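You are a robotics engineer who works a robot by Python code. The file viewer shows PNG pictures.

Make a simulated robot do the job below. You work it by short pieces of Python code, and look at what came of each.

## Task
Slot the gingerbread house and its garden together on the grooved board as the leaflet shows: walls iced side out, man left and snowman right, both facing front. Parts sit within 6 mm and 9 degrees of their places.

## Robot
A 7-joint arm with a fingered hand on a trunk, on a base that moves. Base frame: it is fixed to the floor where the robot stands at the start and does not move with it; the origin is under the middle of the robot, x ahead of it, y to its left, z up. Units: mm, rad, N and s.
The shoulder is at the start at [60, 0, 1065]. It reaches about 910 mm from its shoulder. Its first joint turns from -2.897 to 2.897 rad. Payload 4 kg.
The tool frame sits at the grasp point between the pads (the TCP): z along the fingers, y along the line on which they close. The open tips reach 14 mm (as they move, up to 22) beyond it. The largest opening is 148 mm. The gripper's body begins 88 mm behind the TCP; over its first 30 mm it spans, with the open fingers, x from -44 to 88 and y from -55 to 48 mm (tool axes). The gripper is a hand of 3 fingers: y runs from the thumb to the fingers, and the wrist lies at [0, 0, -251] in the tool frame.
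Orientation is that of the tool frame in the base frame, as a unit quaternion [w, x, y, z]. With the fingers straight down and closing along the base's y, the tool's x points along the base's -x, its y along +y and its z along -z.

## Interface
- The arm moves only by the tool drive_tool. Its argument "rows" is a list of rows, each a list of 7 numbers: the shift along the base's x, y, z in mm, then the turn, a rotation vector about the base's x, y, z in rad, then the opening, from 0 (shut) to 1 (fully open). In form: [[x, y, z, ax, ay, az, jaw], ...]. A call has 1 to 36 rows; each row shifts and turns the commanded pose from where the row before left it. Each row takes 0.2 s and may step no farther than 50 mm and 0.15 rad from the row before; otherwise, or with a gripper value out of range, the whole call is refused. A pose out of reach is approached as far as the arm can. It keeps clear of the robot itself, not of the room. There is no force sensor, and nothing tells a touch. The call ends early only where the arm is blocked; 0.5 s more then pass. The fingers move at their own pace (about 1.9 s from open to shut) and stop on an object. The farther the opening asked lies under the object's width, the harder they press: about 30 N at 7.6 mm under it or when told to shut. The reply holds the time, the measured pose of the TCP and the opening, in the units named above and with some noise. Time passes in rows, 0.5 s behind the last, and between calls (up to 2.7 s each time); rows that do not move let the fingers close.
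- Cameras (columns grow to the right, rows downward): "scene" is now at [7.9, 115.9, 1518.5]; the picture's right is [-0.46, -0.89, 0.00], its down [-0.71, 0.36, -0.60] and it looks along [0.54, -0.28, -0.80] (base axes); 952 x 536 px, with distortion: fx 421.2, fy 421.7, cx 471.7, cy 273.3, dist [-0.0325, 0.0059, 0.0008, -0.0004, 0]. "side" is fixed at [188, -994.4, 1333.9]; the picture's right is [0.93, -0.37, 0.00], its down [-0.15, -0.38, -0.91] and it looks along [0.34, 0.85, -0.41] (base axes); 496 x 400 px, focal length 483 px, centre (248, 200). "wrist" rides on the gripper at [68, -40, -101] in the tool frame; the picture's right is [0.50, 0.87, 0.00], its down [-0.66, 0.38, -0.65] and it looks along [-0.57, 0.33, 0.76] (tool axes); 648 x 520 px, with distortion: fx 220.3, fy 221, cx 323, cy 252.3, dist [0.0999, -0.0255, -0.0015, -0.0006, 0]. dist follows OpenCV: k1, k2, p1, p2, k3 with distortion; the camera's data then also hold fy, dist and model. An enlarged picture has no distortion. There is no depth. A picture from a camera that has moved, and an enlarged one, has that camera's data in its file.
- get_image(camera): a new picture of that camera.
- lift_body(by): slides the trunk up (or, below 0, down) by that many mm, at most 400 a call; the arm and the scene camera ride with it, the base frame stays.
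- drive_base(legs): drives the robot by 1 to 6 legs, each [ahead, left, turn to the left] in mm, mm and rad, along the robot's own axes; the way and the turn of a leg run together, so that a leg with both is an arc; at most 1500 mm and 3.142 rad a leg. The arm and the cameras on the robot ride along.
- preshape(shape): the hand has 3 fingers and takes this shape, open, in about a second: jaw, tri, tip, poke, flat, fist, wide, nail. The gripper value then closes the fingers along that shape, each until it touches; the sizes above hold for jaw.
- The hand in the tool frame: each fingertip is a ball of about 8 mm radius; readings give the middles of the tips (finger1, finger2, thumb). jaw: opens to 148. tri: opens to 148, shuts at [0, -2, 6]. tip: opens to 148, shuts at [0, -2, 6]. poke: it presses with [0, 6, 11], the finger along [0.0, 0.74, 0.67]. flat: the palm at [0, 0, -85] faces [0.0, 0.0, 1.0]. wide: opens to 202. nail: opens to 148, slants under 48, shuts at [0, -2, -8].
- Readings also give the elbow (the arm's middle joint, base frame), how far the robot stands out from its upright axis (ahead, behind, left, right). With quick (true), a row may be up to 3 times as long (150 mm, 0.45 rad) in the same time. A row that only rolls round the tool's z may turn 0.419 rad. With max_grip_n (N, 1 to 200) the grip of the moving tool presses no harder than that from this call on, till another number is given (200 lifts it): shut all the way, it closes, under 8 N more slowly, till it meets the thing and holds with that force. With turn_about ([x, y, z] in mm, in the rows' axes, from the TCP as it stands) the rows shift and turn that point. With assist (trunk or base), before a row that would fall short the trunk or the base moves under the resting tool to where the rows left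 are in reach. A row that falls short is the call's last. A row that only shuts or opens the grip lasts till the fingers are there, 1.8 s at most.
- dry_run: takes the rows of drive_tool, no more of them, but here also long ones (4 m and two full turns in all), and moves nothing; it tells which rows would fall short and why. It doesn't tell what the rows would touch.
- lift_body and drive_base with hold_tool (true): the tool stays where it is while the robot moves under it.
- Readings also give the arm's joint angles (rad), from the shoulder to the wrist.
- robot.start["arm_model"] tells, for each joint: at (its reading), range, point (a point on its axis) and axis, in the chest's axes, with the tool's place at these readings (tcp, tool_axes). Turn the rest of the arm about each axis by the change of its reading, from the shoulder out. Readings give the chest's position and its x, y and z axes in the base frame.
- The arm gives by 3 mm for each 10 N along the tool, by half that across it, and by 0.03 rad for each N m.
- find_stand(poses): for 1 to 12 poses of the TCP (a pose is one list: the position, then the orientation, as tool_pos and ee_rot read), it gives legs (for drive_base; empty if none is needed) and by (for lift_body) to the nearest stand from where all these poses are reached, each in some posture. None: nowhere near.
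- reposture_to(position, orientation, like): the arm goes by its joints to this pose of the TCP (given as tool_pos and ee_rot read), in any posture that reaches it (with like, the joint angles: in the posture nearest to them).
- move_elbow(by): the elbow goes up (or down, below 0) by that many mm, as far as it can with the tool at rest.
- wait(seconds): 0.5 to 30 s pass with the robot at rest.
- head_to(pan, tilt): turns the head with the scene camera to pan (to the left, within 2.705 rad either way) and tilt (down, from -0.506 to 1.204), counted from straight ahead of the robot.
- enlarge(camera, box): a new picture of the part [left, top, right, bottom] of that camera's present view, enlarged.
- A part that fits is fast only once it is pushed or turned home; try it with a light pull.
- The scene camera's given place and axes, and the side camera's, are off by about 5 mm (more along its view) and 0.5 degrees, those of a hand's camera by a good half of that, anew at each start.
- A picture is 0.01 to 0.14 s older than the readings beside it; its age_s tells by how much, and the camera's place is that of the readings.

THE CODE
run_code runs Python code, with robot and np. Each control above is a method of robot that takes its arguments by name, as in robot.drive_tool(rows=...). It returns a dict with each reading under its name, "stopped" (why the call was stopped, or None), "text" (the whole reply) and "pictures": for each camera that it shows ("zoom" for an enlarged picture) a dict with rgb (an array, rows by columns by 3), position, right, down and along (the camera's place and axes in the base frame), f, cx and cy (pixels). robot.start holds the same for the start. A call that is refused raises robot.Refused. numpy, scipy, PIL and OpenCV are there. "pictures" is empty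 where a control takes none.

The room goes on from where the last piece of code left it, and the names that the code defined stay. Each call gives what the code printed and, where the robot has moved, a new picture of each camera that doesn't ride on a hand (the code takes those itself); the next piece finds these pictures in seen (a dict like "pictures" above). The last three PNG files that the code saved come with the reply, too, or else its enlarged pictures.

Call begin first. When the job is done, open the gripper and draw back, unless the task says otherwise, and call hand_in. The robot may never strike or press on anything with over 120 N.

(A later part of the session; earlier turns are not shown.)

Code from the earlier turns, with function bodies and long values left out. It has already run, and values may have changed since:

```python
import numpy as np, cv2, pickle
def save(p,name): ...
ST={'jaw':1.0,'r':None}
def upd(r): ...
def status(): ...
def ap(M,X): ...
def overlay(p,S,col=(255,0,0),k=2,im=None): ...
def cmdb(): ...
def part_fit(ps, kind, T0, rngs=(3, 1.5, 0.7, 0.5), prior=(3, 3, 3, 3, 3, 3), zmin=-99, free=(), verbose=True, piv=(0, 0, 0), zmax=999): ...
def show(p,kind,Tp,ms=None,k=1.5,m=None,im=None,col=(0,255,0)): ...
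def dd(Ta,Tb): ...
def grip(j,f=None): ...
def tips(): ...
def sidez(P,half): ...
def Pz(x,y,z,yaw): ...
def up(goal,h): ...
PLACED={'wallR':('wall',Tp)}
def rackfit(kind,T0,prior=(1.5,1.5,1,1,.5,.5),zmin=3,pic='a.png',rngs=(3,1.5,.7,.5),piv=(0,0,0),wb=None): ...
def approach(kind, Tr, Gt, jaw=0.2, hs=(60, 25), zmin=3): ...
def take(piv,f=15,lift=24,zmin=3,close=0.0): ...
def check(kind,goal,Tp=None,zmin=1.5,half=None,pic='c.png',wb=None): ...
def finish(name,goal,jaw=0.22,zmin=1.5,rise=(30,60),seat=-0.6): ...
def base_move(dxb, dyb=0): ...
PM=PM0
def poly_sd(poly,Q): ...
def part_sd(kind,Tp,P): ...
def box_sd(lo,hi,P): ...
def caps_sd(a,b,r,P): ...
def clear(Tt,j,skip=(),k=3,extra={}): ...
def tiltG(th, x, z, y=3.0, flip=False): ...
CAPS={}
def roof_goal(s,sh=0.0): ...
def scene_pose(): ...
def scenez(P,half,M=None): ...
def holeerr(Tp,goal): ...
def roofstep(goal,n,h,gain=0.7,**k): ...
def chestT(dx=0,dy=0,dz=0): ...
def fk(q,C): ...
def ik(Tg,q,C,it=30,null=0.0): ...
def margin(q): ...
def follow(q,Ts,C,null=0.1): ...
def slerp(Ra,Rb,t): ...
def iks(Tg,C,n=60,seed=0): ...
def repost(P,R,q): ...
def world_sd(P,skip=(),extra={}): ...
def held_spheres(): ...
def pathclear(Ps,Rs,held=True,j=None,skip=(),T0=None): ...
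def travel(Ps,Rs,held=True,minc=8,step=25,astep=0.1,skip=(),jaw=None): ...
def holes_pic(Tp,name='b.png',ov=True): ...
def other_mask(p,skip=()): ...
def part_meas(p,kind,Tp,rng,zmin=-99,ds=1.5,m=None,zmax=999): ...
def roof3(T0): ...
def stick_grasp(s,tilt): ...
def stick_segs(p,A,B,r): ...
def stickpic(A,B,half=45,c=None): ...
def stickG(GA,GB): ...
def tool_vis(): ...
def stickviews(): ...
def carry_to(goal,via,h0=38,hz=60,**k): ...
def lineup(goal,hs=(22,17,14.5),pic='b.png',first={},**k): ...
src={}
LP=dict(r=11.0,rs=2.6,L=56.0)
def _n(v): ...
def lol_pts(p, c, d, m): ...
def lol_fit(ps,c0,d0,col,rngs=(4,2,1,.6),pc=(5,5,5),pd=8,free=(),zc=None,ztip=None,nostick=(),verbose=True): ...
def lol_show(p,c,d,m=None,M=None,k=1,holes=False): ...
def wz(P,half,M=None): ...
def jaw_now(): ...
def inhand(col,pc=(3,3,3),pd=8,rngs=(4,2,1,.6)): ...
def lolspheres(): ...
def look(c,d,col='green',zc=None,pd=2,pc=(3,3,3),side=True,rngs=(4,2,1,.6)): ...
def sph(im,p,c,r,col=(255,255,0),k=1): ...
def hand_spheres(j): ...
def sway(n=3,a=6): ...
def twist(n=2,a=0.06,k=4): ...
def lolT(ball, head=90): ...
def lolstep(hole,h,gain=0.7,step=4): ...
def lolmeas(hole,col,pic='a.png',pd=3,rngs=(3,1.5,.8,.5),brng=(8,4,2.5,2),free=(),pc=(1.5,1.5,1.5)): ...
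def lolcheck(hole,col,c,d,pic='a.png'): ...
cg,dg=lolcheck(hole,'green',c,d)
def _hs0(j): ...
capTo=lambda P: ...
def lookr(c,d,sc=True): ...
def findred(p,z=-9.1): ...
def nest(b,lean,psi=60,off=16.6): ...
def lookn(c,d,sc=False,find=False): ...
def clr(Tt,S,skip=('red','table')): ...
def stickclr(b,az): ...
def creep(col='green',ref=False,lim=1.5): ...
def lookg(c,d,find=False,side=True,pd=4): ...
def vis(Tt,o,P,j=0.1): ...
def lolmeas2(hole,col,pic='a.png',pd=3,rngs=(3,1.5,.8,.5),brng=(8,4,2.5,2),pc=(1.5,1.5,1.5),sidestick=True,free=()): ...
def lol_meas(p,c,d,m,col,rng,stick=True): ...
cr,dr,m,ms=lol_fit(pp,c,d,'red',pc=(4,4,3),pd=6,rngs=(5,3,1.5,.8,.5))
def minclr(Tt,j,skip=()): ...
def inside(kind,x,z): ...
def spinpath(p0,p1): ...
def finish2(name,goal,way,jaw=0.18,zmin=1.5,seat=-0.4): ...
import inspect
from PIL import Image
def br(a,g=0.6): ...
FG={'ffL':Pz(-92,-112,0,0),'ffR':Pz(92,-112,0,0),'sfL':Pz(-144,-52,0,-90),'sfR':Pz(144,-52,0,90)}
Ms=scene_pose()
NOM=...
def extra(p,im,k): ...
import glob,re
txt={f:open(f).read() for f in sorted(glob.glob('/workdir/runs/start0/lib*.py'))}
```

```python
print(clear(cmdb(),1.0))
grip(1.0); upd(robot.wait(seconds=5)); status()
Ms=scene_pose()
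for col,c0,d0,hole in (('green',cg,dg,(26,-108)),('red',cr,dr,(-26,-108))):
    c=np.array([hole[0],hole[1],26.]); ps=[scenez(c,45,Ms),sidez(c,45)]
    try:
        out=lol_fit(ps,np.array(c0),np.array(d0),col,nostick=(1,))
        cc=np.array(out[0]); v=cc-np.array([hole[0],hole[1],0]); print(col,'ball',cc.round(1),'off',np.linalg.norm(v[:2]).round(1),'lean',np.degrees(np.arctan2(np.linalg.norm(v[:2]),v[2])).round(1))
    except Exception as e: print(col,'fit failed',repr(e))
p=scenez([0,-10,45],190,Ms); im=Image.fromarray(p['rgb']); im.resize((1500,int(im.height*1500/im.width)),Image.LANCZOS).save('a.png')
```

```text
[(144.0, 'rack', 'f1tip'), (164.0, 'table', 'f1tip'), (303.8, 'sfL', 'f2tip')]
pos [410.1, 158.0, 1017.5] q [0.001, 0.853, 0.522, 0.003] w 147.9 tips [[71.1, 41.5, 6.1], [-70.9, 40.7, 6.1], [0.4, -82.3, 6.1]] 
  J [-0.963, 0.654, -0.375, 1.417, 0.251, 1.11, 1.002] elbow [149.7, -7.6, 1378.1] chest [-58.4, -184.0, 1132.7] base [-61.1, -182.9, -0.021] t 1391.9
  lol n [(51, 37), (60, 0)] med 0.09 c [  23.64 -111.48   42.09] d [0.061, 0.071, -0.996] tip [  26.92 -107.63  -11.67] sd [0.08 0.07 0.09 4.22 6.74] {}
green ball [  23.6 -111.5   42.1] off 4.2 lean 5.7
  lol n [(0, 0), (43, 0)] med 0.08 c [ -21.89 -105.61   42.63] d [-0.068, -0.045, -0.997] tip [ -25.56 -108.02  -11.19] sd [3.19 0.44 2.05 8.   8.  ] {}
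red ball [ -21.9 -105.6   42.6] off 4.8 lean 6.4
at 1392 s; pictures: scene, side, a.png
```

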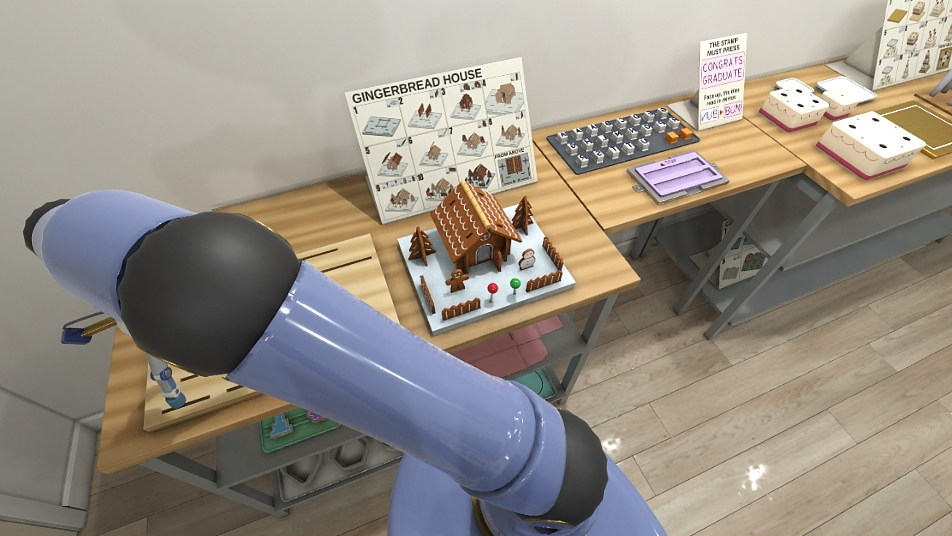

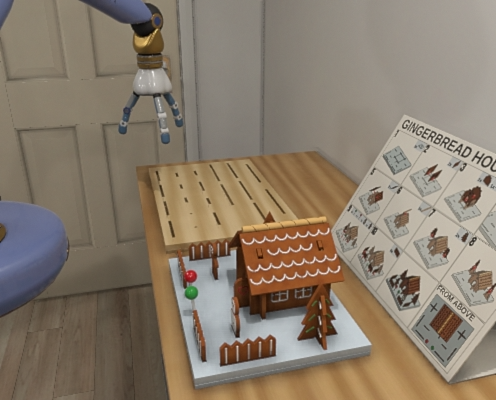

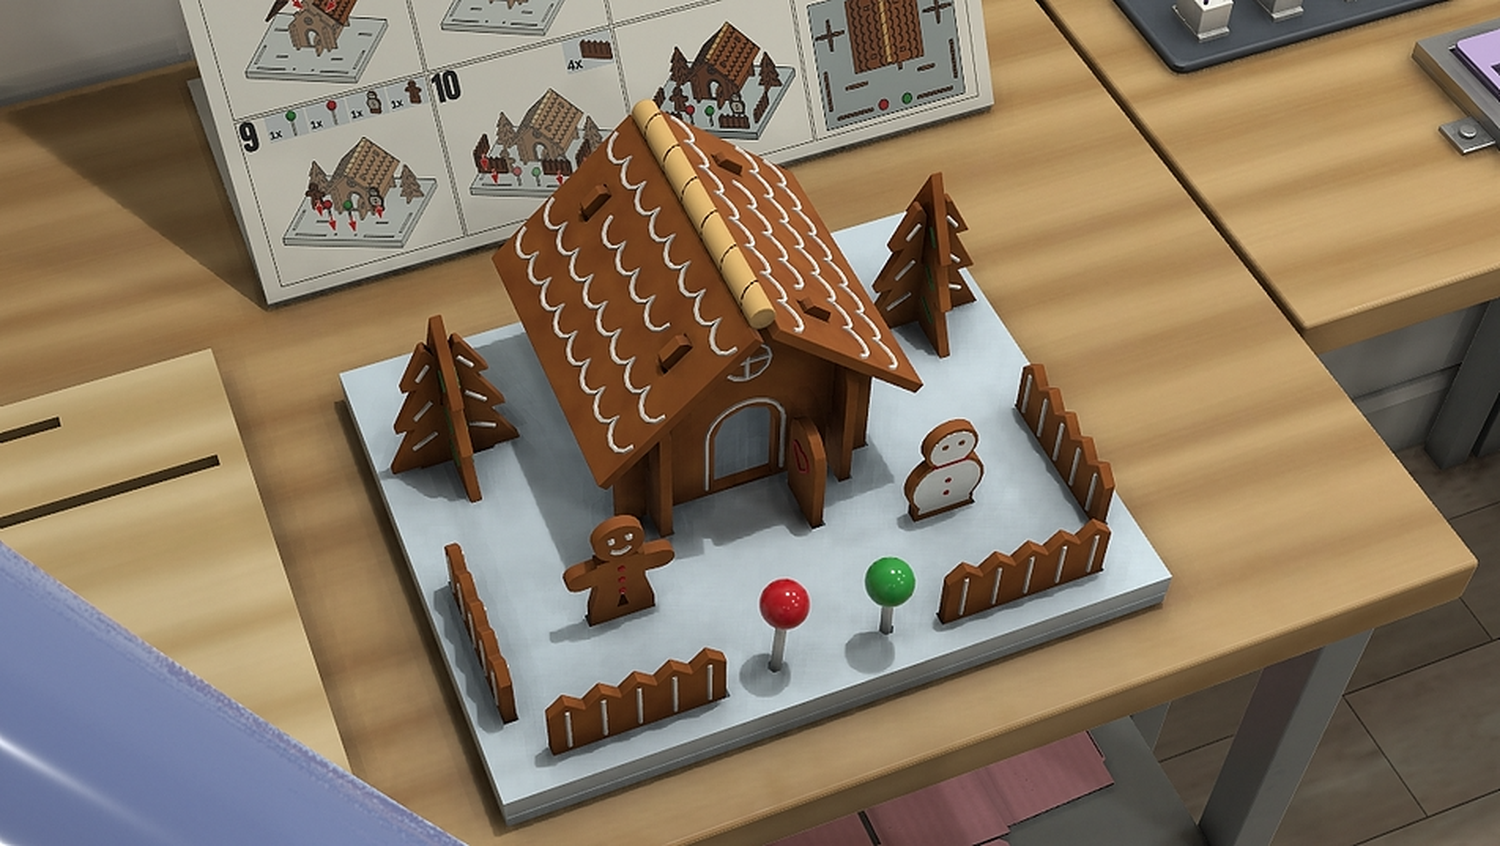

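Request:
hand_in()

```text
Handed in.
```

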